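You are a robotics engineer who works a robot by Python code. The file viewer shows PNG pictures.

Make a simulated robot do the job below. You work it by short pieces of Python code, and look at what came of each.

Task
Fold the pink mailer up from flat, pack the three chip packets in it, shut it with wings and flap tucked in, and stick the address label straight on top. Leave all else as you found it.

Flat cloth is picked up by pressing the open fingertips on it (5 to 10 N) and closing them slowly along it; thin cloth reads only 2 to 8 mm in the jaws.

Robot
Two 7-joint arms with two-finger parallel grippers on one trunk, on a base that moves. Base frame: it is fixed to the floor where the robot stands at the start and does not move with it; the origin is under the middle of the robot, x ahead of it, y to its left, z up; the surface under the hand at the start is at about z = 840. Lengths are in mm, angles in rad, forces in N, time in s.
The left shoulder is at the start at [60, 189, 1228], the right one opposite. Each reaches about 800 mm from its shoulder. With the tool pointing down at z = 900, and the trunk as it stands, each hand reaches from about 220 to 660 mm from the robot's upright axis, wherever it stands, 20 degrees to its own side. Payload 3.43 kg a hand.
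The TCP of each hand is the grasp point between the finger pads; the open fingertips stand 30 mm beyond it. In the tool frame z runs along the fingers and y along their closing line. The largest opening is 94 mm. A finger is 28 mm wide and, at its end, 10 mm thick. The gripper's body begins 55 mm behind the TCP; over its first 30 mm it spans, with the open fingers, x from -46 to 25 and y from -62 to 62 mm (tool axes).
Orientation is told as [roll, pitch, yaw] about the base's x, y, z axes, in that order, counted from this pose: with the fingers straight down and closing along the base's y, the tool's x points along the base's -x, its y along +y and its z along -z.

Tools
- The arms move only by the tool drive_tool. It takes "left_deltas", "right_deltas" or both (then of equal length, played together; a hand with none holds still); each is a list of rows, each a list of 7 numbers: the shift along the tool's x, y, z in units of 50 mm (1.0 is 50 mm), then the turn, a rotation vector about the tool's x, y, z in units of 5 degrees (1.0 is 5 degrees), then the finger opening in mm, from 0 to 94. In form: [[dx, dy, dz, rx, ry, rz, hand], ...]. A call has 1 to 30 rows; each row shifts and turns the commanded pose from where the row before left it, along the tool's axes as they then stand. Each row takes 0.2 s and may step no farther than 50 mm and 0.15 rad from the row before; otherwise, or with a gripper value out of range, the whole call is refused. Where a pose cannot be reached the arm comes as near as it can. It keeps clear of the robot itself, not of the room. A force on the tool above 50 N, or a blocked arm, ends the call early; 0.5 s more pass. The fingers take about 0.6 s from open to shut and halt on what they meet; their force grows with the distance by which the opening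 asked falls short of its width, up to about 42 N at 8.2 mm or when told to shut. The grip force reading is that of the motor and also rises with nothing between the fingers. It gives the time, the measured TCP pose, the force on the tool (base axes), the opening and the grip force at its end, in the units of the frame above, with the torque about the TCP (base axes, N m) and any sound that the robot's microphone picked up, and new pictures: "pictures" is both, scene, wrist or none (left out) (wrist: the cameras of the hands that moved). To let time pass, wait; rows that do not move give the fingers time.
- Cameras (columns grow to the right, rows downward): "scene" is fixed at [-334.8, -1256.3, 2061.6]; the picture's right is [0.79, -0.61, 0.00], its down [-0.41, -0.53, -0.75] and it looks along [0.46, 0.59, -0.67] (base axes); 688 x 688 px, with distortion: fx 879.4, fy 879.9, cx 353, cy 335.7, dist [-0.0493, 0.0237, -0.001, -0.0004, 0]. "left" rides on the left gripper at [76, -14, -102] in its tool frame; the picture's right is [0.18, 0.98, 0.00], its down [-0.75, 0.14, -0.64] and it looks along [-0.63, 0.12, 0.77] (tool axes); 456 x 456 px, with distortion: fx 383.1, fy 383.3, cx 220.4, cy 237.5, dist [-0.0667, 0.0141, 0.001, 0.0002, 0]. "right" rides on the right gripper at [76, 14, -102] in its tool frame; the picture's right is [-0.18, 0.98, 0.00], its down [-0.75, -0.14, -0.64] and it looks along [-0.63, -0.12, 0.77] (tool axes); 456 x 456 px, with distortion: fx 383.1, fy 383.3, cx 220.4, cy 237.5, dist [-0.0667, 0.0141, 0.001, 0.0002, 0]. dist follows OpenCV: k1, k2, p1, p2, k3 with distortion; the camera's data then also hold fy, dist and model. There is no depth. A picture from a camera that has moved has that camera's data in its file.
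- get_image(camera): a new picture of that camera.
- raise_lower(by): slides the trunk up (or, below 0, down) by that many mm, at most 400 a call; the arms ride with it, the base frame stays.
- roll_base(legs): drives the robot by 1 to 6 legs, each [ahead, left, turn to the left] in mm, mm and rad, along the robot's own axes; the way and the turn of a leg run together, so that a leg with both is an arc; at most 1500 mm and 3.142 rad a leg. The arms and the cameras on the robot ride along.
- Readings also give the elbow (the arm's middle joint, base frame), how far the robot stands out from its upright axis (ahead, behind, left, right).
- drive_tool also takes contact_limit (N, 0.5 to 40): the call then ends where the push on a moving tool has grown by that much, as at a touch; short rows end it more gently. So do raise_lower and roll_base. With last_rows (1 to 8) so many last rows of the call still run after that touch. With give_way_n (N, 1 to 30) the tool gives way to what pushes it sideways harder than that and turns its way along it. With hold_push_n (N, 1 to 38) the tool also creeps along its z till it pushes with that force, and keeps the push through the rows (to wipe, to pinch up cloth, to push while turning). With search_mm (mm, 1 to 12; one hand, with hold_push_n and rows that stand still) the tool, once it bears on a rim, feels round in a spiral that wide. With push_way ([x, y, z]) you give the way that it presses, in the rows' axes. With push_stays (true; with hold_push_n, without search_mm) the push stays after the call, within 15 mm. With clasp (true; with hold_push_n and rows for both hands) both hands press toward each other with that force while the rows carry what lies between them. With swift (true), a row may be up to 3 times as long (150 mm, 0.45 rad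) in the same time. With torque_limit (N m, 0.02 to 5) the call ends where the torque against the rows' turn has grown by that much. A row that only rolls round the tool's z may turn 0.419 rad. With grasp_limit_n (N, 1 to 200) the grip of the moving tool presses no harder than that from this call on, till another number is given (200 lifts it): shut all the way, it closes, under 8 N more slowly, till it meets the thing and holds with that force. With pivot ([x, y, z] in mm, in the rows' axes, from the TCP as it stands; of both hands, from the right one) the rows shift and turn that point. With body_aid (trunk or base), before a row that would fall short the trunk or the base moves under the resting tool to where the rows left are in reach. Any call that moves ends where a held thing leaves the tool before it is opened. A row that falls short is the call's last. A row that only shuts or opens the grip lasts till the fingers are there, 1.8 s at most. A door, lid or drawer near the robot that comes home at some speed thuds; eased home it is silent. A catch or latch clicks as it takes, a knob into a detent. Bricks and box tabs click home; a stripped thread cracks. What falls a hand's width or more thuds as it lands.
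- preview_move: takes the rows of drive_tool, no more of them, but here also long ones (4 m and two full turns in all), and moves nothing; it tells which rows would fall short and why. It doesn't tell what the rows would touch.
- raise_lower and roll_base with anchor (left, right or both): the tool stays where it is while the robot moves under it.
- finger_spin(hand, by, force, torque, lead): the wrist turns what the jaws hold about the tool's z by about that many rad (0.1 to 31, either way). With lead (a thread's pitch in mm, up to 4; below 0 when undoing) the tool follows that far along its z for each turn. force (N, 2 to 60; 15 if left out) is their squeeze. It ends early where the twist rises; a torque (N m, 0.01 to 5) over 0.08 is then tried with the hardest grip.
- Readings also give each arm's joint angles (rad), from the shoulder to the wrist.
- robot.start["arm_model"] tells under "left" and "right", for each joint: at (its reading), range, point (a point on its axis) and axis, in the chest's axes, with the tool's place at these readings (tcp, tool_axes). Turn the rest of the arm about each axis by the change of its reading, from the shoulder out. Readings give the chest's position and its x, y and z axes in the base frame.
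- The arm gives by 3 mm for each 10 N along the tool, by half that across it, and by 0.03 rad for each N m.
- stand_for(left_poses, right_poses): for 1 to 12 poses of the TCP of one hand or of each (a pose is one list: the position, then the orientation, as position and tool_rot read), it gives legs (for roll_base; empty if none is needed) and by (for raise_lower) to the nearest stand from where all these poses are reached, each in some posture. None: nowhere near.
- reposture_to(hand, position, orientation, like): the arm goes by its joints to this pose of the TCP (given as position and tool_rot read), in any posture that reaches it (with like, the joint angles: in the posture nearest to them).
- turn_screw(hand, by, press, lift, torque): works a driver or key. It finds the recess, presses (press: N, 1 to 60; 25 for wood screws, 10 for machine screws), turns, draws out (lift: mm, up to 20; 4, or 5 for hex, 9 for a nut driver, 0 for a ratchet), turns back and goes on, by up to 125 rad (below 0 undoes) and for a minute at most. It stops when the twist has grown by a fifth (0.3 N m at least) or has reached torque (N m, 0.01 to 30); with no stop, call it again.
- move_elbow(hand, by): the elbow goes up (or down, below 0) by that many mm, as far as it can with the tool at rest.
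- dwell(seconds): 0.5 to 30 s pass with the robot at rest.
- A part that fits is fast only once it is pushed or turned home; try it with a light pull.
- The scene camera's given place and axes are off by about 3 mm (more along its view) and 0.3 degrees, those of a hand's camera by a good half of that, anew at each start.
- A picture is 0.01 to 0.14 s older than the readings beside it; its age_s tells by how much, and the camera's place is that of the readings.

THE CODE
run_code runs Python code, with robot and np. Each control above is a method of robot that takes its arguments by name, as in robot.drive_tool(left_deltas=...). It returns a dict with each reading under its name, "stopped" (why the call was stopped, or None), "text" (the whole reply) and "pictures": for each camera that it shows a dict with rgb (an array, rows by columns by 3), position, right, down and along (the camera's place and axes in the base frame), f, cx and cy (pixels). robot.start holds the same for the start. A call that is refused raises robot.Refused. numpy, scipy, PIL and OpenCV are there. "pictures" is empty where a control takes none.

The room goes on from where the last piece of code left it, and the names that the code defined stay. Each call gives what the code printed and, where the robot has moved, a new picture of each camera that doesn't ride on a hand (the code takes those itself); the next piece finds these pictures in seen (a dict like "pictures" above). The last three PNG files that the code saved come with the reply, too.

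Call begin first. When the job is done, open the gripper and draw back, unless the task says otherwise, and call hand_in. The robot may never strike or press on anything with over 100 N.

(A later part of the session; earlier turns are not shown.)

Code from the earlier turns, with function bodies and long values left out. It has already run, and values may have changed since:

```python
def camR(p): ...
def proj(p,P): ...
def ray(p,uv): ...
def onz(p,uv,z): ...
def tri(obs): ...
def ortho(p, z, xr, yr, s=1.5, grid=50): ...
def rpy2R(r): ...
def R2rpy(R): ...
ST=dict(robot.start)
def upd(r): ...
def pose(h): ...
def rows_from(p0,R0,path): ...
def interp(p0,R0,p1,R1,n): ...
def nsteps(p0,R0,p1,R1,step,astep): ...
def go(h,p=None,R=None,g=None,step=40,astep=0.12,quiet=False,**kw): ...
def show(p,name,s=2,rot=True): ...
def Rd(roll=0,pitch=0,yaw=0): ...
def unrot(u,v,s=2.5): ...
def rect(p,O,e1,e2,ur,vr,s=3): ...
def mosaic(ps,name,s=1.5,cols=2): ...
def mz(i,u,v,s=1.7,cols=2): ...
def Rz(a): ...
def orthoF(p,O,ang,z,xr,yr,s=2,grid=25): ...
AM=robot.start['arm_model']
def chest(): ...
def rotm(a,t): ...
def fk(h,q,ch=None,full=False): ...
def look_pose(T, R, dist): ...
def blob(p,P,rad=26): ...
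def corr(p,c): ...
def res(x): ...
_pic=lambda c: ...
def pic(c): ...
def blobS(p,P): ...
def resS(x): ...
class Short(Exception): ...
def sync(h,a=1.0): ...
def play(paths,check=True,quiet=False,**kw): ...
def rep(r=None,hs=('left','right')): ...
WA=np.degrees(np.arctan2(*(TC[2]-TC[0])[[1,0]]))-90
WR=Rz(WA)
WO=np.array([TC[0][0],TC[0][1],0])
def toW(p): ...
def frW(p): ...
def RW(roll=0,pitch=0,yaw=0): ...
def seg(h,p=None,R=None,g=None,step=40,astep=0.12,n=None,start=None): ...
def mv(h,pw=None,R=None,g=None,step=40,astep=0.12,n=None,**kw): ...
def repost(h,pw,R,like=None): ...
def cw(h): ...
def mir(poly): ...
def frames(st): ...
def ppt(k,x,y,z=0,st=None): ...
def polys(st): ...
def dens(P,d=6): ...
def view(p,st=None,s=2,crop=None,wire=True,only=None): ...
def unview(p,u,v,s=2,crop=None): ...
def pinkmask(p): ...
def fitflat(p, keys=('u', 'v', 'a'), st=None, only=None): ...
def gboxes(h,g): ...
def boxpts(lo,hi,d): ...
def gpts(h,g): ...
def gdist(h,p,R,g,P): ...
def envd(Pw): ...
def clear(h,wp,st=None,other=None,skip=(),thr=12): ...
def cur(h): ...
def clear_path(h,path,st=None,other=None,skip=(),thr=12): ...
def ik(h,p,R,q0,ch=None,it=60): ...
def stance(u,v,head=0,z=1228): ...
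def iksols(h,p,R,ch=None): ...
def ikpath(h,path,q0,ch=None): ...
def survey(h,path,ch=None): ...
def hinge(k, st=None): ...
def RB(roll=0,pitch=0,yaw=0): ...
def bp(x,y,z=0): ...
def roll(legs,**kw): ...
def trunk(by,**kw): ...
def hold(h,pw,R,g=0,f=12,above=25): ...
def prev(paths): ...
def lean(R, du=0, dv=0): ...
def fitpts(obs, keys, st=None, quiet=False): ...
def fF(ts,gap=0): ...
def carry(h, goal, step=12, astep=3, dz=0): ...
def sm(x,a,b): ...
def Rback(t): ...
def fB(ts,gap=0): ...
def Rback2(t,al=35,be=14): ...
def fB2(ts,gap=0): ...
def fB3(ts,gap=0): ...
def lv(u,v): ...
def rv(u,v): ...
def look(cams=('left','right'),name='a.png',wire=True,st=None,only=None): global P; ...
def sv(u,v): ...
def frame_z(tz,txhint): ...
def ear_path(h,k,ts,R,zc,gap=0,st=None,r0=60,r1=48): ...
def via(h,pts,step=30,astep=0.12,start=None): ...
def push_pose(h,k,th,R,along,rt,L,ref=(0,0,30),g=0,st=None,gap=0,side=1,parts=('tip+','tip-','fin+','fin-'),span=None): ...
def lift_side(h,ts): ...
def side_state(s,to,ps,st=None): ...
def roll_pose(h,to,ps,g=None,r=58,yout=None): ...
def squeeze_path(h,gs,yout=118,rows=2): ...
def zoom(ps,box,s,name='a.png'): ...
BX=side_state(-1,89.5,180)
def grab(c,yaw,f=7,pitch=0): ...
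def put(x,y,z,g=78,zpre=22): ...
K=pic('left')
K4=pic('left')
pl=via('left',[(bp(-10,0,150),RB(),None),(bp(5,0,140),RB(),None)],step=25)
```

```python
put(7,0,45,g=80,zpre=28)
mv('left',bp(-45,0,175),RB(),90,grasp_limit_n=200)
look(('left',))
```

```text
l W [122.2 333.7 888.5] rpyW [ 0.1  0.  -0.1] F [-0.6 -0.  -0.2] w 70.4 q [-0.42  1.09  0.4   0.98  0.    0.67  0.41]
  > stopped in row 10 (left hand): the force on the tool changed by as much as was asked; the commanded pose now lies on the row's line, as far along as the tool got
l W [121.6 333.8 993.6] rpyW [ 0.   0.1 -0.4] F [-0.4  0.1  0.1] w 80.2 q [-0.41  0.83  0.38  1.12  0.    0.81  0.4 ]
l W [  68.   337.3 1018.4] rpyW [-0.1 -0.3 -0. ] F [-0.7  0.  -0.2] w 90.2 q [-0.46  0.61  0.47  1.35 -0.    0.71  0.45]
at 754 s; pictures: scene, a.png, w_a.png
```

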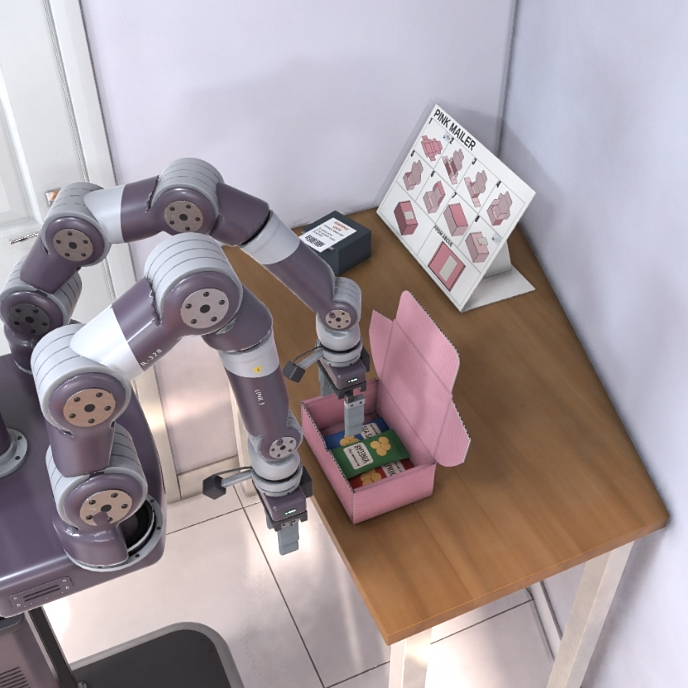

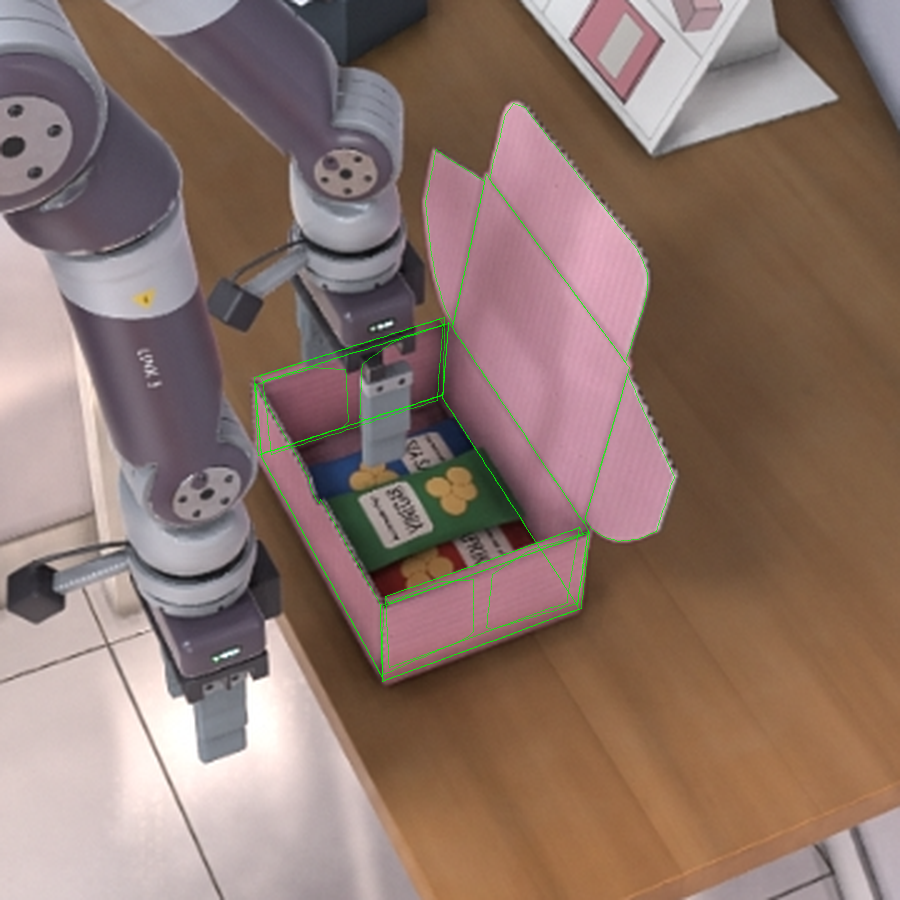

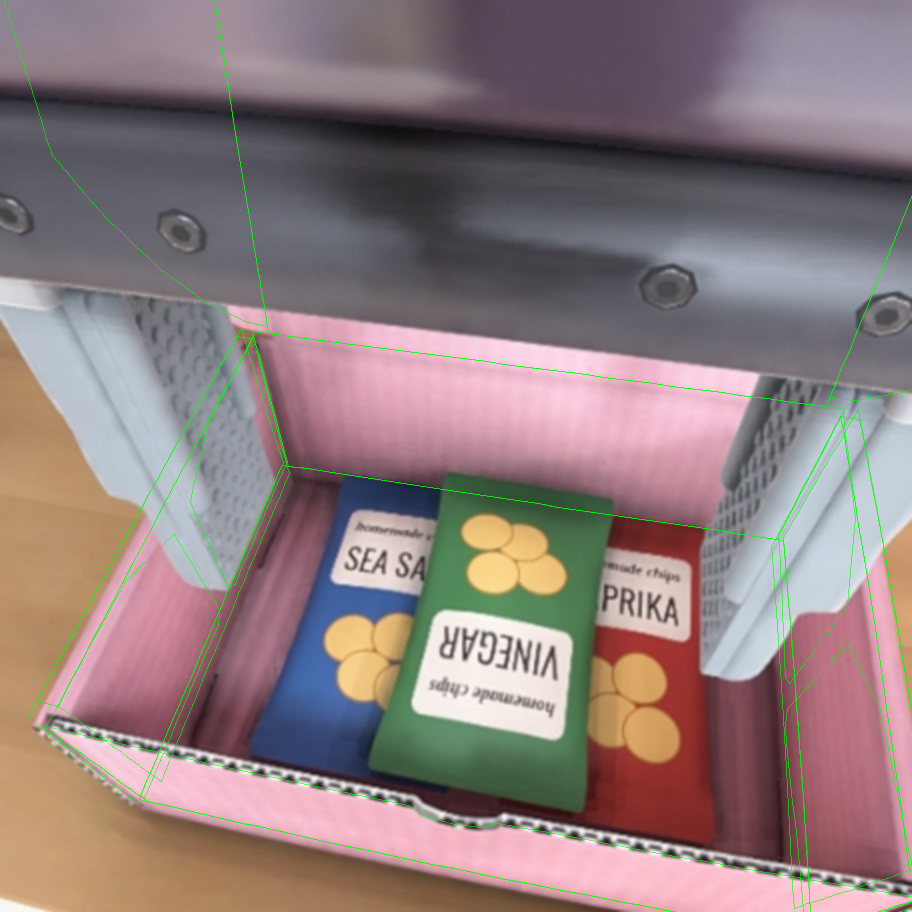

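```python
def gpose(k,st,loc,tz,tx,g):
    R,t=frames(st)[k]; tz=np.array(tz,float); tx=np.array(tx,float)
    return (frW(R@np.array(loc,float)+t), WR@R@np.c_[tx,np.cross(tz,tx),tz], g)
def wing_pose(s,st,g=0,t=45,tip=(92,36),back=0):
    c,sn=np.cos(np.radians(t)),np.sin(np.radians(t))
    r=tip[0]+(30+back)*c; d=tip[1]+(30+back)*sn
    return gpose('wL' if s>0 else 'wR',st,(154.5+r,s*(103+d),0),(-c,-s*sn,0),(sn,-s*c,0),g)
def flap_pose(s,st,g=0,t=0,tip=(52,62),back=0):
    # from the side s; tip=(distance from flap hinge, |y|); t tilts the hand toward the flap's free edge
    c,sn=np.cos(np.radians(t)),np.sin(np.radians(t))
    return gpose('flap',st,(297+tip[0]+(30+back)*sn,s*(tip[1]+(30+back)*c),0),(-sn,-s*c,0),(c,-s*sn,0),g)
def S_(st=None,**k): d=dict(st or BX); d.update(k); return d
sts=[S_(flap=63,wL=a,wR=a) for a in np.linspace(0,96,13)]+[S_(flap=63,wL=96,wR=96,lid=a) for a in np.linspace(-7,50,9)[1:]]
for t in (40,45,50):
    pl=[wing_pose(1,s,7,t) for s in sts]; pr=[wing_pose(-1,s,7,t) for s in sts]
    print(t,clear_path('left',pl,sts,other=pr,skip=('wL',),thr=20))
pl=[wing_pose(1,s,7) for s in sts]; pr=[wing_pose(-1,s,7) for s in sts]
for u in (-470,-400,-330):
  for z in (1050,1230,1400):
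    print(u,z); survey('right',pr,stance(u,334,0,z))
```

```text
40 {'flap': (0.4, 12, 'rail'), 'oL': (17.7, 20, 'fin-'), 'sL': (17.7, 20, 'fin-'), 'iL': (18.2, 20, 'fin-')}
45 {'flap': (8.0, 12, 'rail'), 'F': (15.6, 20, 'fin-'), 'eFL': (17.1, 20, 'fin-'), 'oL': (13.8, 20, 'fin-'), 'sL': (13.8, 20, 'fin-'), 'iL': (14.1, 20, 'fin-')}
50 {'flap': (15.5, 12, 'rail'), 'F': (10.1, 20, 'fin-'), 'eFL': (11.6, 20, 'fin-'), 'oL': (8.6, 20, 'fin-'), 'sL': (8.7, 20, 'fin-'), 'iL': (9.0, 20, 'fin-')}
-470 1050
  no solution
-470 1230
  no solution
-470 1400
  no solution
-400 1050
  no solution
-400 1230
  start [ 0.2   1.46 -0.05  0.51 -2.41 -1.56 -1.85] end [-0.53  0.52  1.66  0.66 -2.57  0.96  0.03] err 214.1 min|q6| 0.05 margin 0.00 (j3)
-400 1400
  no solution
-330 1050
  start [ 0.23  0.72  0.19  1.01 -2.42 -1.58 -1.87] end [-1.41  0.25  0.    2.03 -2.86 -1.51  2.4 ] err 979.9 min|q6| 0.23 margin 0.00 (j5)
-330 1230
  start [ 0.23  0.98  0.28  1.04 -2.38 -1.3  -2.13] end [-0.89  0.45  1.66  1.03 -2.21  0.96  0.22] err 317.9 min|q6| 0.03 margin 0.00 (j3)
-330 1400
  start [ 0.23  1.51  0.17  0.73 -2.36 -1.22 -2.21] end [-0.66  1.9   0.46  1.14  0.78 -1.88 -2.81] err 42.1 min|q6| 0.37 margin 0.00 (j7)
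at 754 s; pictures: none, as the robot has not moved
```

```python
def wing_pose(s,st,g=0,t=20,tip=(88,38),back=0):
    c,sn=np.cos(np.radians(t)),np.sin(np.radians(t))
    r=tip[0]+(30+back)*c; d=tip[1]+(30+back)*sn
    return gpose('wL' if s>0 else 'wR',st,(154.5+r,s*(103+d),0),(-c,-s*sn,0),(-sn,s*c,0),g)
def wsts(du=0,lid1=52,w1=96):
    return [S_(wL=a,wR=a) for a in np.linspace(0,w1,13)]+[S_(wL=w1,wR=w1,lid=a,u=BX['u']+du*(a-BX['lid'])/(lid1-BX['lid'])) for a in np.linspace(BX['lid'],lid1,13)[1:]]
sts=wsts()
for t in (0,5,10,20):
    pl=[wing_pose(1,s,7,t) for s in sts]; pr=[wing_pose(-1,s,7,t) for s in sts]
    print(t,clear_path('left',pl,sts,other=pr,skip=('wL',),thr=20))
print(AM['right']['lo'],AM['right']['hi'])
for t in (8,):
 for du in (0,100):
  sts=wsts(du); pr=[wing_pose(-1,s,7,t) for s in sts]
  for u in (-370,-300):
   for z in (1230,1320,1400):
    print(t,du,u,z); survey('right',pr,stance(u,334,0,z))
```

```text
0 {'flap': (-7.7, 12, 'box'), 'eFL': (19.5, 24, 'tip+'), 'oL': (14.0, 24, 'tip+'), 'sL': (13.9, 24, 'tip+'), 'iL': (14.1, 24, 'tip+')}
5 {'flap': (-0.5, 12, 'box'), 'eFL': (19.2, 24, 'tip+'), 'oL': (13.3, 24, 'tip+'), 'sL': (13.1, 24, 'tip+'), 'iL': (13.3, 24, 'tip+')}
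10 {'flap': (7.1, 12, 'box'), 'eFL': (19.0, 24, 'tip+'), 'oL': (12.6, 24, 'tip+'), 'sL': (12.6, 24, 'tip+'), 'iL': (12.7, 24, 'tip+')}
20 {'oL': (11.6, 24, 'tip+'), 'sL': (11.5, 24, 'tip+'), 'iL': (11.6, 24, 'tip+'), 'eFL': (18.7, 24, 'tip+')}
[-2.25 -0.31 -0.45  0.03 -2.86 -2.01 -3.  ] [2.25 2.71 1.66 2.57 2.86 0.96 3.  ]
8 0 -370 1230
  no solution
8 0 -370 1320
  no solution
8 0 -370 1400
  no solution
8 0 -300 1230
  start [-0.03  0.84  0.1   1.41  0.18  0.96 -1.64] end [-0.58 -0.16  1.66  1.53 -2.54  0.96  3.  ] err 105.2 min|q6| 0.15 margin 0.00 (j2)
8 0 -300 1320
  start [-0.03  1.02  0.14  1.34  0.2   0.8  -1.68] end [-0.58  0.35  1.66  1.1  -2.6   0.96  3.  ] err 142.0 min|q6| 0.11 margin 0.00 (j3)
8 0 -300 1400
  start [-0.03  1.22  0.16  1.2   0.22  0.72 -1.71] end [-0.58  0.82  1.66  0.6  -2.59  0.96  3.  ] err 145.5 min|q6| 0.11 margin 0.00 (j3)
8 100 -370 1230
  no solution
8 100 -370 1320
  no solution
8 100 -370 1400
  no solution
8 100 -300 1230
  start [-0.03  0.84  0.1   1.41  0.18  0.96 -1.64] end [-0.36  0.07  1.66  1.17 -2.68  0.79  3.  ] err 35.7 min|q6| 0.15 margin 0.00 (j3)
8 100 -300 1320
  start [-0.03  1.02  0.14  1.34  0.2   0.8  -1.68] end [-0.37  0.51  1.66  0.79 -2.71  0.87  3.  ] err 68.8 min|q6| 0.12 margin 0.00 (j3)
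8 100 -300 1400
  start [-0.03  1.22  0.16  1.2   0.22  0.72 -1.71] end [-0.36  0.97  1.66  0.34 -2.71  0.85  3.  ] err 103.5 min|q6| 0.10 margin 0.00 (j3)
at 754 s; pictures: none, as the robot has not moved
```

```python
import time
def wing_pose(s,st,g=0,t=45,tip=(92,36),back=0,cam=1):
    c,sn=np.cos(np.radians(t)),np.sin(np.radians(t))
    r=tip[0]+(30+back)*c; d=tip[1]+(30+back)*sn
    return gpose('wL' if s>0 else 'wR',st,(154.5+r,s*(103+d),0),(-c,-s*sn,0),(cam*sn,-cam*s*c,0),g)
t0=time.time()
for t,cam in ((35,1),(50,1),(50,-1)):
 for du in (0,120):
  sts=wsts(du,48); pr=[wing_pose(-1,s,7,t,cam=cam) for s in sts]
  for u,z in ((-330,1400),(-260,1400),(-260,1280)):
    print(t,cam,du,u,z); survey('right',pr,stance(u,334,0,z))
print(time.time()-t0)
```

```text
35 1 0 -330 1400
  start [ 0.17  1.4   0.2   0.84 -2.47 -1.08 -2.12] end [-0.69  1.35  1.66  0.03 -2.39  0.96  0.06] err 188.4 min|q6| 0.03 margin 0.00 (j3)
35 1 0 -260 1400
  start [0.19 1.24 0.18 1.33 0.8  0.85 0.75] end [-0.98  1.37  1.66  0.04  1.04 -1.45  3.  ] err 364.8 min|q6| 0.03 margin 0.00 (j2)
  start [ 0.19  1.16  0.37  1.2  -2.36 -0.87 -2.37] end [-0.97  1.76  0.53  1.47  1.03 -1.73 -2.54] err 28.3 min|q6| 0.24 margin 0.00 (j7)
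35 1 0 -260 1280
  start [0.19 0.92 0.15 1.55 0.73 0.94 0.86] end [-0.98  0.57  1.66  1.01  1.04 -1.55  3.  ] err 177.6 min|q6| 0.01 margin 0.00 (j3)
  start [ 0.19  0.84  0.31  1.44 -2.42 -0.96 -2.26] end [-1.19  0.59  1.66  1.18 -1.93  0.96  0.42] err 267.2 min|q6| 0.01 margin 0.00 (j3)
35 1 120 -330 1400
  start [ 0.17  1.4   0.2   0.84 -2.47 -1.08 -2.12] end [-0.38  1.49  1.39  0.03 -2.66  0.96 -0.06] err 141.3 min|q6| 0.03 margin 0.00 (j4)
35 1 120 -260 1400
  start [0.19 1.24 0.18 1.33 0.8  0.85 0.75] end [-0.5   1.39  1.45  0.25  0.56 -1.37  3.  ] err 364.8 min|q6| 0.03 margin 0.00 (j2)
  start [ 0.19  1.16  0.37  1.2  -2.36 -0.87 -2.37] end [-0.5   1.7   0.43  1.34  0.55 -1.7  -2.89] err 28.3 min|q6| 0.24 margin 0.00 (j7)
35 1 120 -260 1280
  start [0.19 0.92 0.15 1.55 0.73 0.94 0.86] end [-0.5   0.66  1.66  0.8   0.56 -1.42  3.  ] err 81.3 min|q6| 0.01 margin 0.00 (j3)
  start [ 0.19  0.84  0.31  1.44 -2.42 -0.96 -2.26] end [-0.53  0.56  1.66  0.74 -2.57  0.96  0.06] err 153.2 min|q6| 0.01 margin 0.00 (j3)
50 1 0 -330 1400
  start [ 0.26  1.59  0.14  0.67 -2.3  -1.3  -2.23] end [-0.66  1.93  0.47  1.07  0.79 -1.91 -2.83] err 36.7 min|q6| 0.55 margin 0.00 (j7)
50 1 0 -260 1400
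  start [ 0.29  1.26  0.46  0.98 -2.24 -1.12 -2.49] end [-1.    2.    0.42  1.21  1.18 -1.88 -2.62] err 29.9 min|q6| 0.71 margin 0.00 (j7)
50 1 0 -260 1280
  start [ 0.29  0.91  0.43  1.29 -2.27 -1.16 -2.43] end [-1.    1.5   0.7   1.61  1.23 -1.95 -2.44] err 29.1 min|q6| 0.62 margin 0.00 (j7)
50 1 120 -330 1400
  start [ 0.26  1.59  0.14  0.67 -2.3  -1.3  -2.23] end [-0.39  2.    0.24  0.9   0.48 -1.67 -3.  ] err 36.7 min|q6| 0.55 margin 0.00 (j7)
50 1 120 -260 1400
  start [ 0.29  1.26  0.46  0.98 -2.24 -1.12 -2.49] end [-0.52  1.92  0.44  0.98  0.62 -1.83 -2.95] err 29.9 min|q6| 0.71 margin 0.00 (j7)
50 1 120 -260 1280
  start [ 0.29  0.91  0.43  1.29 -2.27 -1.16 -2.43] end [-0.52  1.33  0.8   1.33  0.64 -1.93 -2.87] err 29.1 min|q6| 0.62 margin 0.00 (j7)
50 -1 0 -330 1400
  start [ 0.26  1.61  0.09  0.72 -2.3  -1.29  0.9 ] end [-0.66  1.78  0.93  0.62  0.76 -1.81  0.2 ] err 0.0 min|q6| 0.72 margin 0.20 (j6)
50 -1 0 -260 1400
  start [ 0.29  1.37  0.2   1.18 -2.22 -1.09  0.61] end [-1.    1.81  0.93  0.74  1.14 -1.82  0.38] err 0.0 min|q6| 0.80 margin 0.18 (j6)
50 -1 0 -260 1280
  start [ 0.29  1.01  0.21  1.44 -2.26 -1.14  0.68] end [-1.    1.27  1.12  1.28  1.19 -1.9   0.57] err 0.0 min|q6| 0.73 margin 0.11 (j6)
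50 -1 120 -330 1400
  start [ 0.26  1.61  0.09  0.72 -2.3  -1.29  0.9 ] end [-0.39  1.9   0.56  0.6   0.47 -1.6   0.04] err 0.0 min|q6| 0.72 margin 0.41 (j6)
50 -1 120 -260 1400
  start [ 0.29  1.37  0.2   1.18 -2.22 -1.09  0.61] end [-0.52  1.8   0.83  0.59  0.6  -1.73  0.12] err 0.0 min|q6| 0.80 margin 0.28 (j6)
50 -1 120 -260 1280
  start [ 0.29  1.01  0.21  1.44 -2.26 -1.14  0.68] end [-0.52  1.16  1.19  0.99  0.62 -1.83  0.19] err 0.0 min|q6| 0.73 margin 0.18 (j6)
11.619201421737671
at 754 s; pictures: none, as the robot has not moved
```

```python
for t,tip,l1,du in ((42,(92,36),48,40),(45,(92,36),48,40),(45,(95,33),50,40),(40,(92,36),52,40)):
    sts=wsts(du,l1); pr=[wing_pose(-1,s,7,t,tip,cam=-1) for s in sts]; pl=[wing_pose(1,s,7,t,tip,cam=-1) for s in sts]
    print(t,tip,l1,clear_path('left',pl,sts,other=pr,skip=('wL',),thr=25)); survey('right',pr,stance(-290,334,0,1380))
print('flap side pinch')
s0=S_(wL=90,wR=90,lid=45,u=155)
fs=[S_(s0,flap=a) for a in np.linspace(0,85,10)]
def flap_pose(s,st,g=0,t=0,tip=(52,62),back=0,cam=1):
    c,sn=np.cos(np.radians(t)),np.sin(np.radians(t))
    return gpose('flap',st,(297+tip[0]+(30+back)*sn,s*(tip[1]+(30+back)*c),0),(-sn,-s*c,0),(cam*c,-cam*s*sn,0),g)
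for t in (0,20):
  for cam in (1,-1):
    pr=[flap_pose(-1,s,7,t,cam=cam) for s in fs]
    print(t,cam,clear_path('right',pr,fs,skip=('flap',),thr=20))
    for z in (1230,1380): survey('right',pr,stance(-290,334,0,z))
```

```text
42 (92, 36) 48 {'lid': (24.2, 12, 'tip-'), 'F': (24.2, 24, 'fin+'), 'oL': (21.0, 24, 'fin+'), 'sL': (21.0, 24, 'fin+'), 'iL': (21.4, 24, 'fin+'), 'table': (20.5, 24, '')}
  start [ 0.23  1.29  0.19  1.14 -2.33 -1.04  0.79] end [-0.65  1.5   1.07  0.85  0.73 -1.74  0.26] err 0.0 min|q6| 0.59 margin 0.27 (j6)
45 (92, 36) 48 {'lid': (24.7, 12, 'tip-'), 'F': (21.0, 24, 'fin+'), 'eFL': (22.5, 24, 'fin+'), 'oL': (19.1, 24, 'fin+'), 'sL': (19.0, 24, 'fin+'), 'iL': (19.2, 24, 'fin+'), 'table': (13.9, 24, '')}
  start [ 0.25  1.32  0.19  1.11 -2.3  -1.08  0.76] end [-0.66  1.56  1.06  0.78  0.75 -1.77  0.25] err 0.0 min|q6| 0.67 margin 0.23 (j6)
45 (95, 33) 50 {'lid': (21.7, 12, 'tip-'), 'F': (19.9, 24, 'fin+'), 'eFL': (21.4, 24, 'fin+'), 'oL': (17.9, 24, 'fin+'), 'sL': (18.0, 24, 'fin+'), 'iL': (18.3, 24, 'fin+'), 'table': (10.0, 24, '')}
  start [ 0.24  1.31  0.19  1.12 -2.3  -1.08  0.76] end [-0.66  1.59  1.05  0.74  0.76 -1.8   0.25] err 0.0 min|q6| 0.66 margin 0.21 (j6)
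40 (92, 36) 52 {'lid': (23.8, 12, 'tip-'), 'oL': (13.4, 24, 'fin+'), 'sL': (13.4, 24, 'fin+'), 'iL': (13.8, 24, 'fin+'), 'F': (15.6, 24, 'fin+'), 'eFL': (17.1, 24, 'fin+'), 'table': (9.8, 24, '')}
  start [ 0.22  1.28  0.19  1.16 -2.35 -1.01  0.81] end [-0.66  1.57  1.05  0.78  0.74 -1.76  0.26] err 0.0 min|q6| 0.53 margin 0.24 (j6)
flap side pinch
0 1 {'wR': (4.7, 9, 'fin-')}
  start [ 0.32  1.02  0.22  1.84 -1.89 -1.59  2.45] end [ 0.32  1.16  0.38  1.59 -1.89 -1.57  0.92] err 0.0 min|q6| 1.57 margin 0.42 (j6)
  start [ 0.32  1.52  0.16  1.45 -1.89 -1.57  2.4 ] end [ 0.32  1.71  0.29  1.07 -1.89 -1.6   0.98] err 0.0 min|q6| 1.56 margin 0.41 (j6)
0 -1 {'wR': (4.7, 9, 'fin+')}
  start [ 0.32  0.94  0.37  1.74 -1.89 -1.6  -0.67] end [ 0.32  0.98  0.75  1.32 -1.89 -1.6  -2.14] err 0.0 min|q6| 1.58 margin 0.41 (j6)
  start [ 0.32  1.47  0.28  1.37 -1.89 -1.58 -0.73] end [ 0.32  1.62  0.52  0.87 -1.89 -1.61 -2.11] err 0.0 min|q6| 1.57 margin 0.40 (j6)
20 1 {'wR': (10.2, 9, 'fin-'), 'oR': (19.8, 9, 'rail'), 'sR': (19.9, 9, 'rail')}
  start [ 0.33  0.71  0.38  2.06 -1.66 -1.32  2.35] end [ 0.35  1.14  0.71  1.44 -1.67 -1.77  0.78] err 0.0 min|q6| 1.32 margin 0.24 (j6)
  start [ 0.33  1.28  0.27  1.8  -1.61 -1.31  2.15] end [ 0.35  1.84  0.37  1.   -1.65 -1.78  0.87] err 0.0 min|q6| 1.31 margin 0.23 (j6)
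20 -1 {'wR': (10.2, 9, 'fin+'), 'oR': (18.4, 9, 'rail'), 'sR': (19.3, 9, 'rail')}
  start [ 0.33  0.59  0.58  1.94 -1.67 -1.32 -0.74] end [ 0.35  0.95  1.11  1.11 -1.64 -1.78 -2.24] err 0.0 min|q6| 1.32 margin 0.23 (j6)
  start [ 0.33  1.19  0.43  1.69 -1.61 -1.31 -0.96] end [ 0.35  1.71  0.74  0.64 -1.63 -1.79 -2.16] err 0.0 min|q6| 1.31 margin 0.22 (j6)
at 754 s; pictures: none, as the robot has not moved
```

```python
WP=dict(t=42,tip=(92,36),cam=-1)
play({'left':via('left',[([-20,540,1030],RW(),40)],step=35),'right':via('right',[([-20,140,1030],RW(),40)],step=35)},quiet=True)
roll([[-230,-6,np.radians(-0.6)]])
trunk(1380-ST['chest position'][2])
x,y,a=ST['robot x, y, heading']; ru=toW([x,y,0])[0]
off=np.array([ru+290,0,0])
for h,s in (('right',-1),('left',1)):
    p,R,g=wing_pose(s,BX,36,back=100,**WP); pw=toW(p)+off; print(pw)
    sol=iksols(h,frW(pw),R); print(np.round(sol,2))
    repost(h,pw,R,[0.4,1.2,0.2,1.2,-2.3,-1.2,0.8])
```

```text
robot W [-621.05  334.66] head -0.1 None
chest z 1376.2 None
[-109.35  108.01 1109.24]
[[ 0.35  1.17  0.14  1.13 -2.46 -1.22  0.87]]
r W [-109.3  107.5 1108.6] rpyW [ 11.7 -41.4  82.2] F [-0.   0.2 -0.3] w 39.9 q [ 0.35  1.2   0.07  1.18 -2.46 -1.2   0.85]
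[-109.35  559.99 1109.24]
[[ 0.35  1.18  0.14  1.13 -2.46 -1.21  0.86]]
l W [-109.2  560.1 1108.9] rpyW [-12.4 -41.2 -81.8] F [-0.7 -0.1  0.7] w 40.6 q [ 0.35  1.17  0.13  1.16 -2.46 -1.21  0.86]
at 767 s; pictures: scene
```

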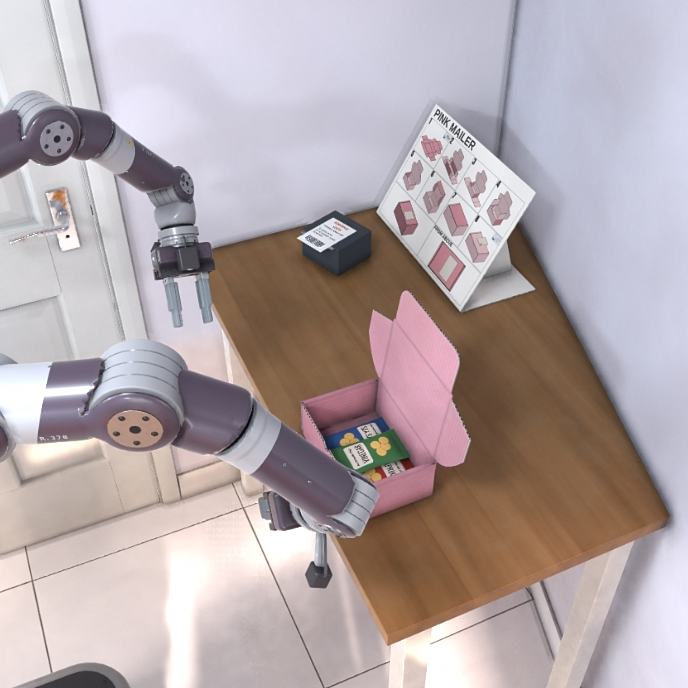

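```python
sts=wsts(40,48); o=frW(off)-frW([0,0,0])
paths={}
for h,s in (('right',-1),('left',1)):
    pa=[wing_pose(s,BX,36,back=b,**WP) for b in (66,33)]+[wing_pose(s,st,36,**WP) for st in sts]
    paths[h]=[(p+o,R,g) for p,R,g in pa]
prev(paths)
```

```text
left hand would fall short: row 26, 27 (row 26: the arm would meet the robot's body; short by 9.0 mm and 0.07 rad; the last pose is in reach with the trunk moved by -100.0 mm; with body_aid the robot looks for a place from which the rows are in reach)
at 767 s; pictures: scene
```

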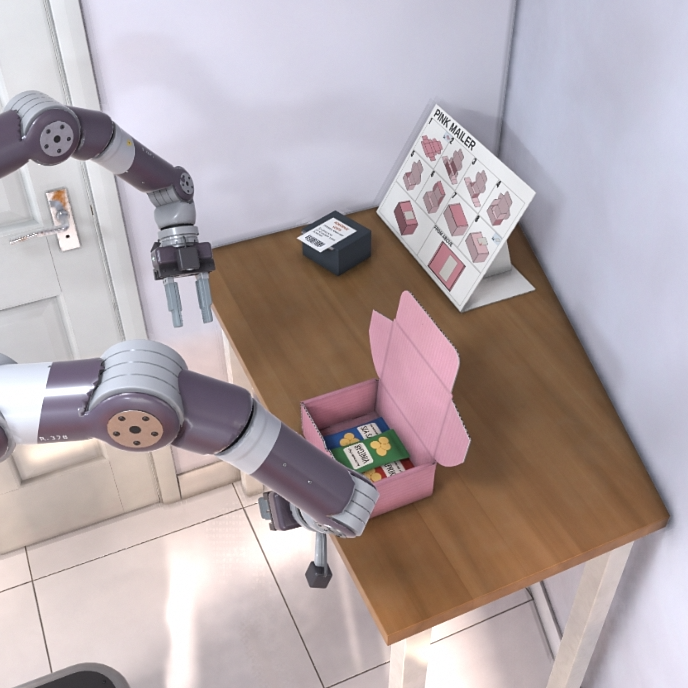

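```python
for du,ex in ((70,0),(100,0),(70,20),(100,20)):
    sts=wsts(du,48); o=frW(off+[ex,0,0])-frW([0,0,0])
    paths={}
    for h,s in (('right',-1),('left',1)):
        pa=[wing_pose(s,BX,36,back=b,**WP) for b in (66,33)]+[wing_pose(s,st,36,**WP) for st in sts]+[wing_pose(s,sts[-1],36,back=b,**WP) for b in (20,40,60)]
        paths[h]=[(p+o,R,g) for p,R,g in pa]
    print(du,ex); prev(paths)
```

```text
70 0
left hand would fall short: row 29, 30 (row 29: the arm would meet the other arm; short by 12.0 mm and 0.0 rad; the last pose is in reach with the trunk moved by -100.0 mm; with body_aid the robot looks for a place from which the rows are in reach)
right hand would fall short: row 29, 30 (row 29: the arm would meet the other arm; short by 18.0 mm and 0.0 rad; the last pose is in reach with the trunk moved by -100.0 mm; with body_aid the robot looks for a place from which the rows are in reach)
100 0
left hand would fall short: row 30 (row 30: the arm would meet the other arm; short by 17.0 mm and 0.0 rad; the last pose is in reach with the trunk moved by -50.0 mm; with body_aid the robot looks for a place from which the rows are in reach)
70 20
left hand would fall short: row 30 (row 30: the arm would meet the robot's body; short by 17.0 mm and 0.0 rad; the last pose is in reach with the trunk moved by -100.0 mm; with body_aid the robot looks for a place from which the rows are in reach)
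right hand would fall short: row 30 (row 30: the arm would meet the other arm; short by 20.0 mm and 0.0 rad; the last pose is in reach with the trunk moved by -100.0 mm; with body_aid the robot looks for a place from which the rows are in reach)
100 20
every row is in reach
at 767 s; pictures: scene
```

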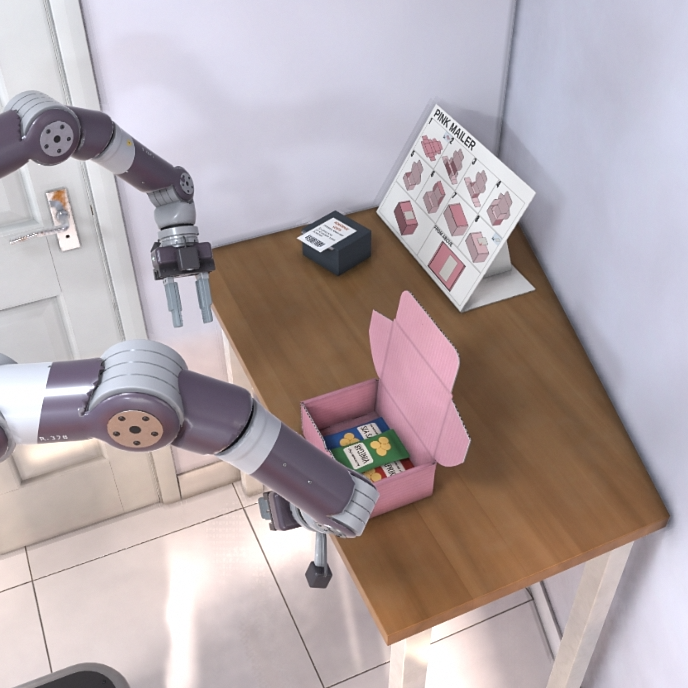

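```python
for du,ex,dz in ((60,20,50),(60,20,100),(80,20,60),(40,20,100),(60,35,80)):
    sts=wsts(du,48,95); o=frW(off+[ex,0,dz])-frW([0,0,0])
    paths={}
    for h,s in (('right',-1),('left',1)):
        pa=[wing_pose(s,BX,36,back=b,**WP) for b in (66,33)]+[wing_pose(s,st,36,**WP) for st in sts]+[wing_pose(s,S_(sts[-1],wL=90,wR=90),36,back=b,**WP) for b in (20,40,60)]
        paths[h]=[(p+o,R,g) for p,R,g in pa]
    print(du,ex,dz); prev(paths)
```

```text
60 20 50
every row is in reach
60 20 100
every row is in reach
80 20 60
every row is in reach
40 20 100
right hand would fall short: row 30 (row 30: the arm would meet the other arm; short by 6.0 mm and 0.0 rad; the last pose is in reach with the trunk moved by -250.0 mm; with body_aid the robot looks for a place from which the rows are in reach)
60 35 80
every row is in reach
at 767 s; pictures: scene
```

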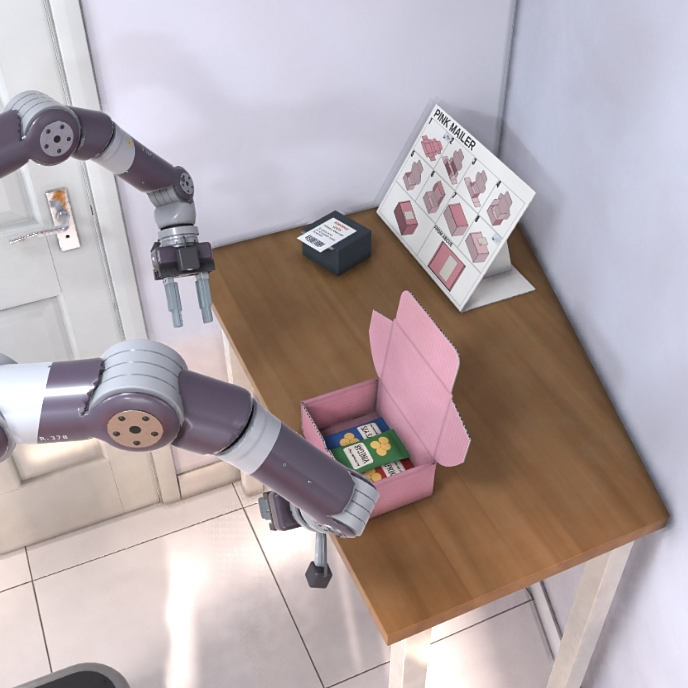

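```python
trunk(-70,anchor='both')
roll([[306,0,0]])
paths={h:seg(h,*wing_pose(s,BX,40,back=75,**WP),step=15) for h,s in (('right',-1),('left',1))}
for h in paths: print(clear_path(h,paths[h],thr=30))
play(paths)
look()
```

```text
chest z 1311.5 None
robot W [-322.45  332.36] head -0.1 None
{}
{}
r W [ 221.4  125.2 1090.1] rpyW [ 11.9 -41.3  82.2] F [-0.7  0.2 -0.7] w 39.9 q [ 0.3   1.12  0.13  1.06 -2.46 -1.3   0.98]
l W [ 220.3  543.6 1090.1] rpyW [-12.3 -41.2 -81.8] F [0.1 0.1 0.3] w 40.6 q [ 0.31  1.12  0.12  1.07 -2.46 -1.3   0.98]
at 773 s; pictures: scene, a.png, w_a.png
```

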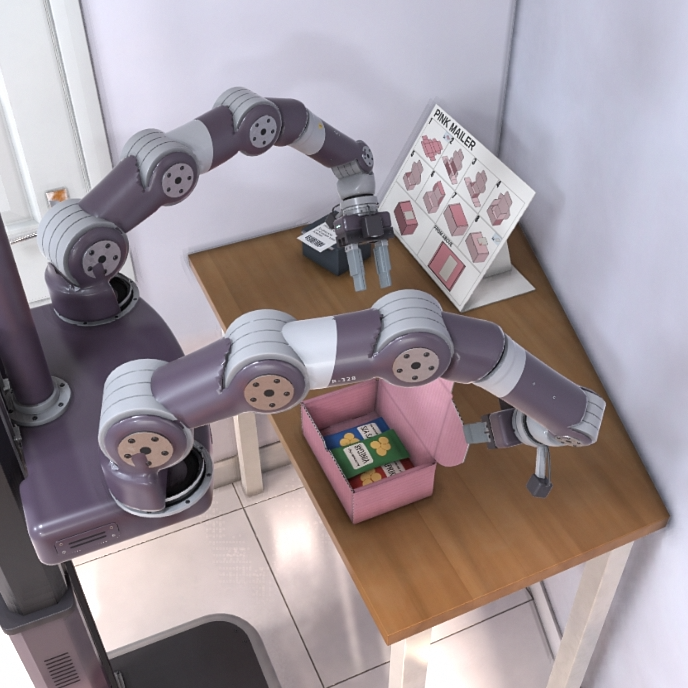

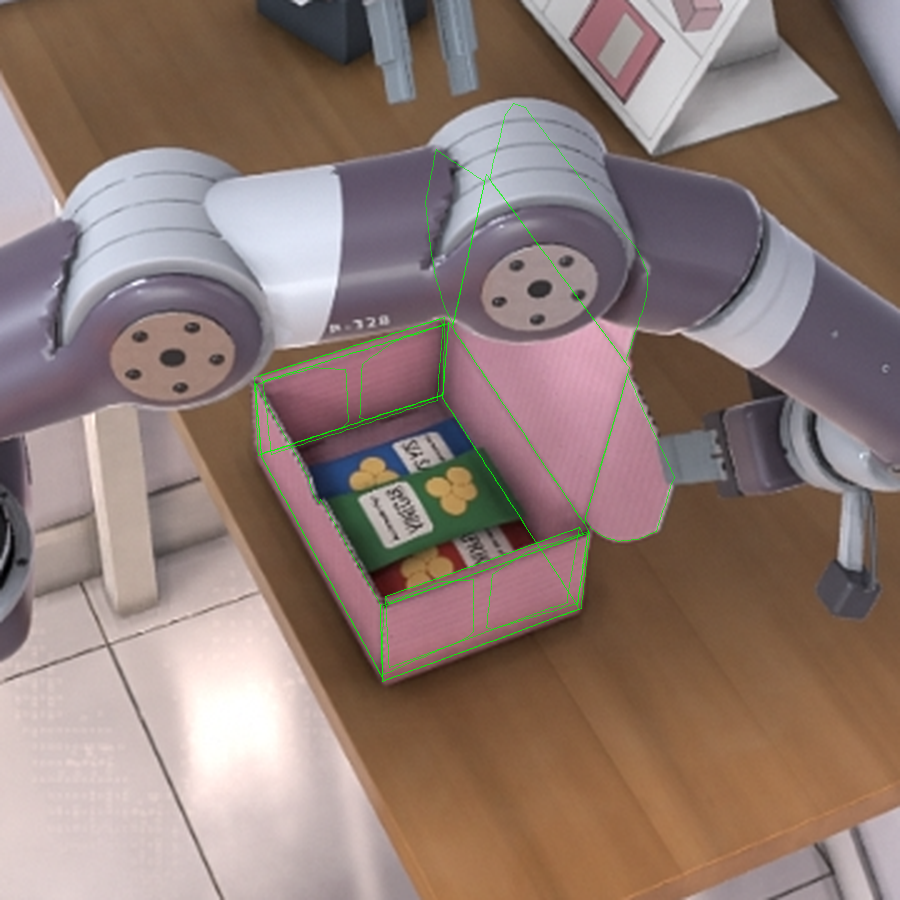

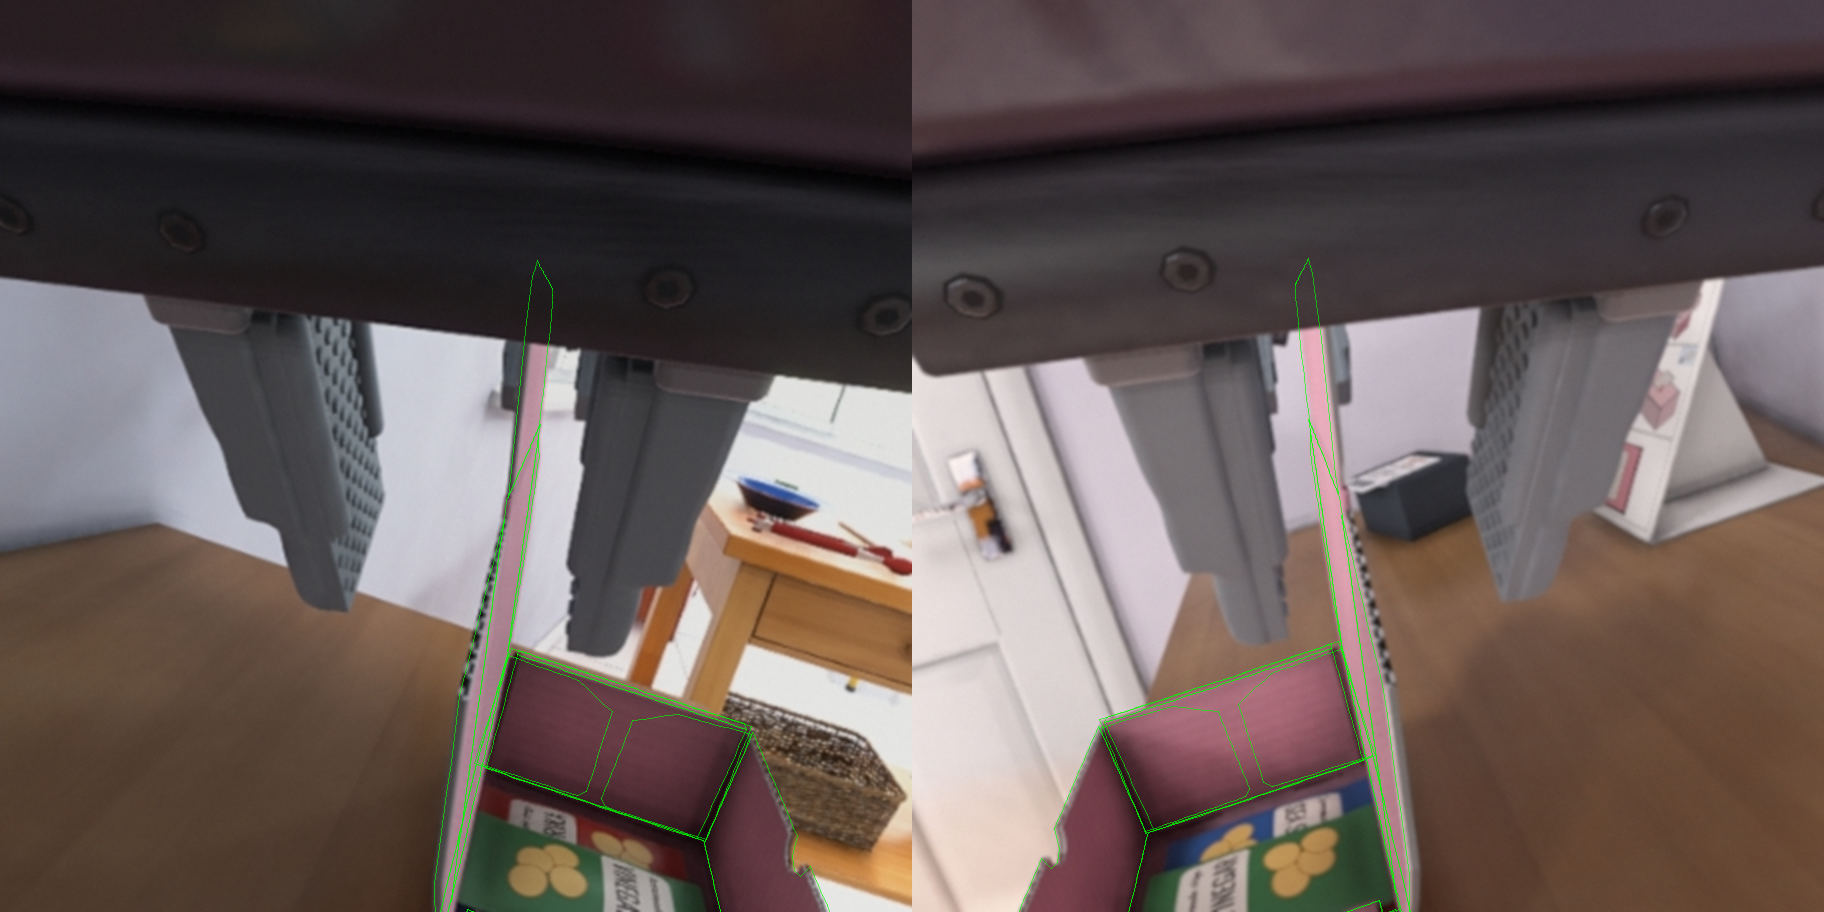

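```python
HS=(('right',-1),('left',1))
BX['u']+=0.5
paths={h:seg(h,*wing_pose(s,BX,30,back=0,**WP),step=8) for h,s in HS}
play(paths,contact_limit=3)
sts=wsts(60,48,95)
prev({h:[wing_pose(s,st,30,**WP) for st in sts] for h,s in HS})
look()
```

```text
r W [ 212.   175.4 1033. ] rpyW [ 11.9 -41.3  82.2] F [0.3 0.3 1.3] w 29.9 q [ 0.21  1.17  0.19  1.09 -2.38 -1.15  0.93]
l W [ 211.6  493.  1035.3] rpyW [-12.3 -41.3 -81.7] F [-0.5  0.6  0.4] w 30.6 q [ 0.21  1.16  0.19  1.1  -2.38 -1.15  0.93]
every row is in reach
at 776 s; pictures: scene, a.png, w_a.png
```

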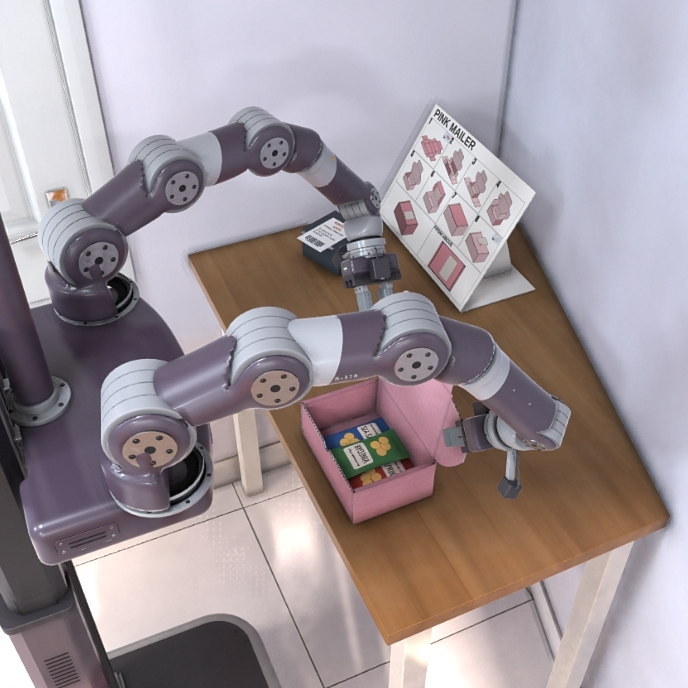

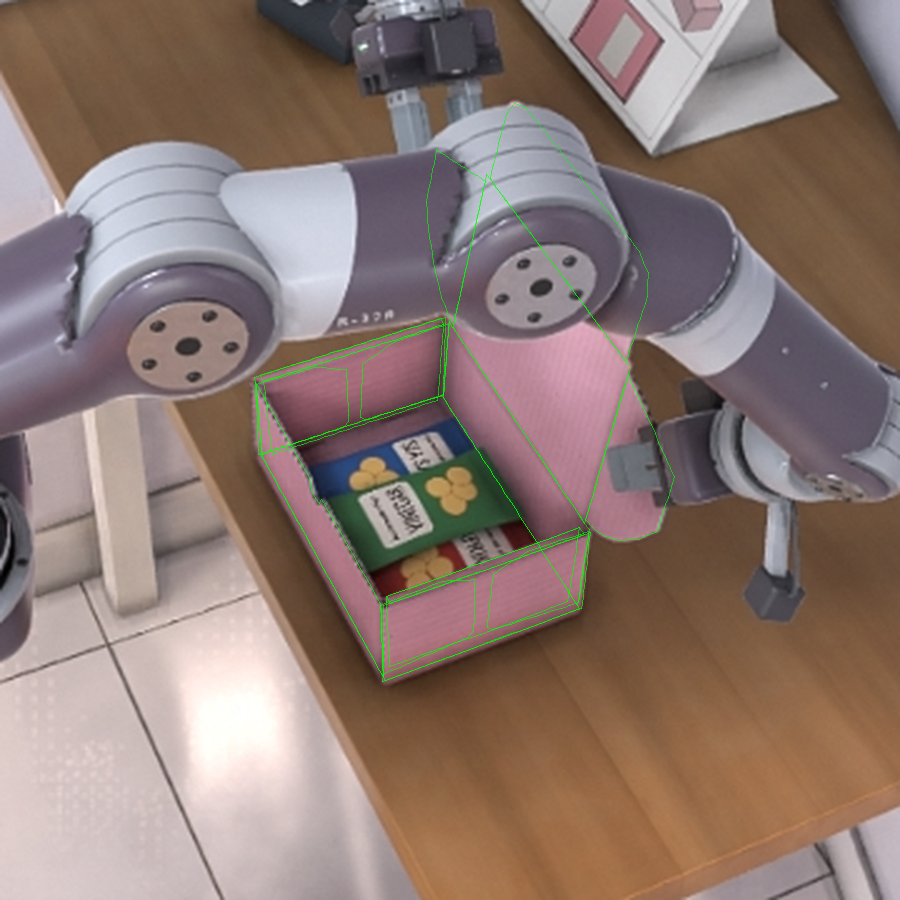

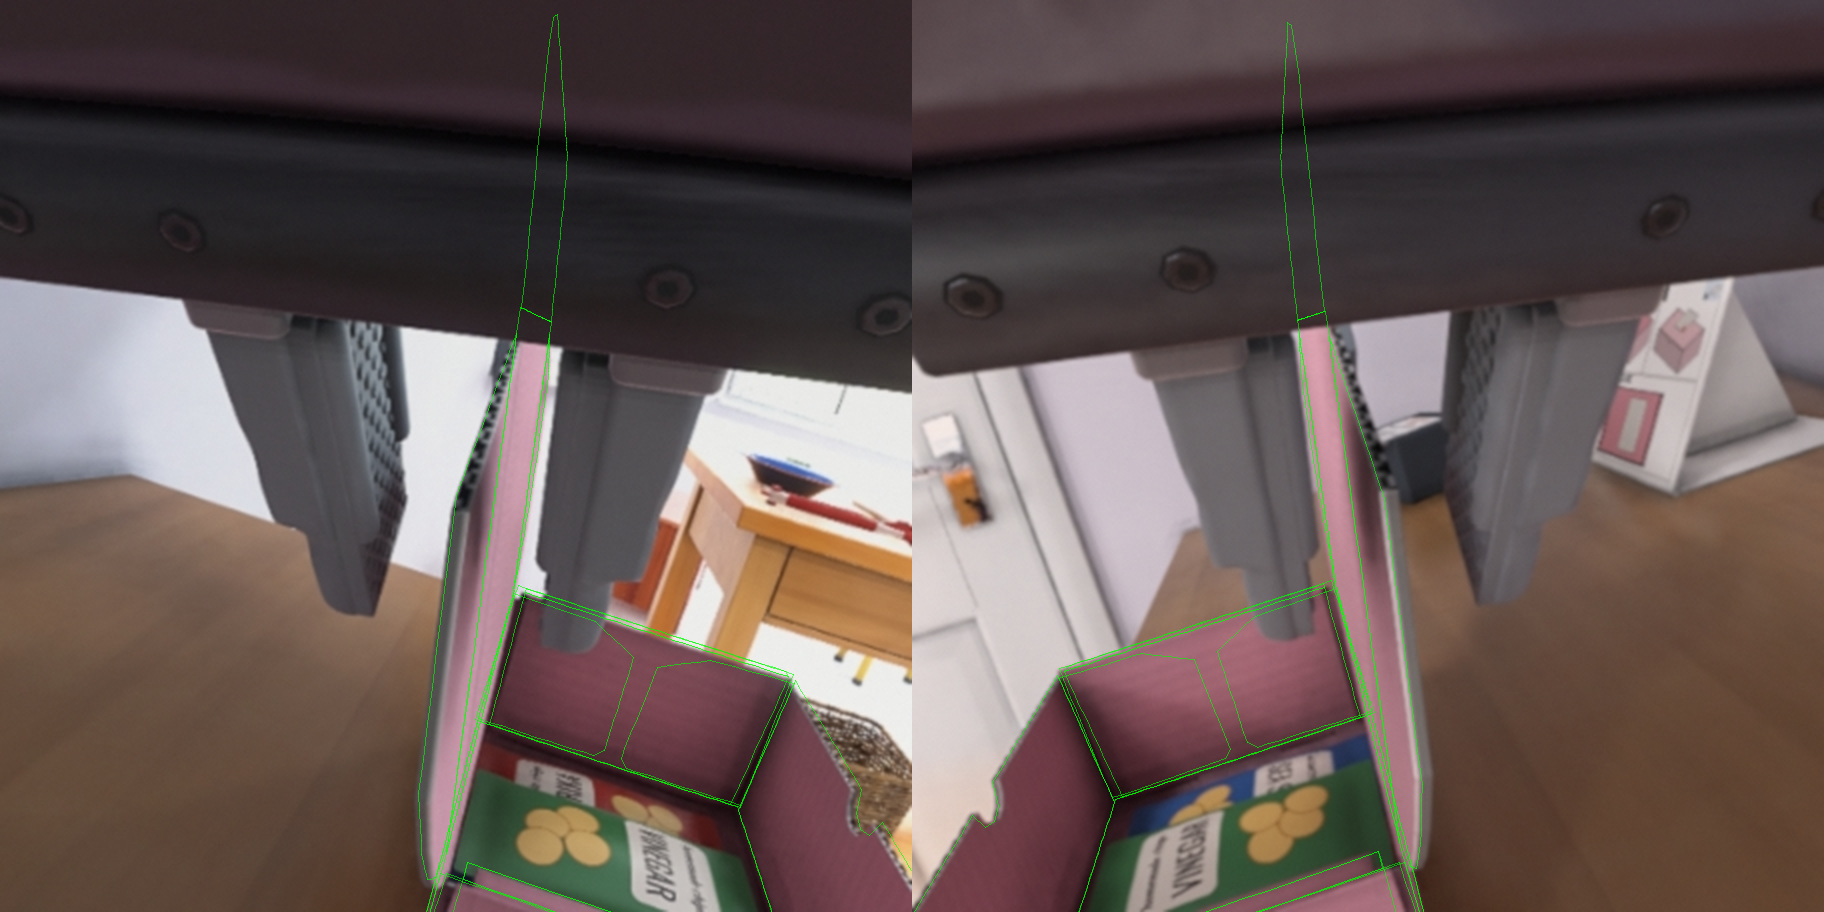

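```python
play({h:[wing_pose(s,BX,0,**WP)]*7 for h,s in HS},grasp_limit_n=18)
def mom(): print('  M',[(WR.T@np.array(ST[h+'_moment'])).round(2) for h in ('right','left')],'grip',ST['right_grip_force'],ST['left_grip_force'])
mom()
def both(sts,g=0,**kw):
    global BX
    r=play({h:[wing_pose(s,st,g,**WP) for st in sts+[sts[-1]]*2] for h,s in HS},**kw); mom()
    if not r['stopped']: BX=dict(sts[-1])
    return r
r=both([S_(wL=a,wR=a) for a in np.linspace(0,48,13)[1:]])
look()
```

```text
r W [ 213.1  175.1 1035.9] rpyW [ 12.4 -41.2  81.9] F [ 1.1 -1.8 -1.1] w 6.2 q [ 0.21  1.17  0.19  1.09 -2.39 -1.16  0.94]
l W [ 212.5  491.7 1035.4] rpyW [-12.3 -41.5 -81.7] F [ 0.9  1.8 -0.4] w 6.5 q [ 0.21  1.16  0.19  1.1  -2.38 -1.15  0.93]
  M [array([-0.04,  0.02, -0.01]), array([ 0.02,  0.  , -0.05])] grip 35.8 34.3
r W [ 169.9  194.7 1042.3] rpyW [  7.2 -35.1  37.3] F [-0.4  1.   0.4] w 6.2 q [ 0.12  0.59  0.65  1.63 -1.38 -0.52  0.63]
l W [ 167.2  475.3 1042.6] rpyW [ -7.6 -35.1 -37.4] F [-0.4 -0.4 -0.3] w 6.5 q [ 0.13  0.6   0.64  1.64 -1.38 -0.53  0.63]
  M [array([-0.07,  0.04,  0.09]), array([-0.03, -0.06, -0.09])] grip 36.3 35.2
at 781 s; pictures: scene, a.png, w_a.png
```

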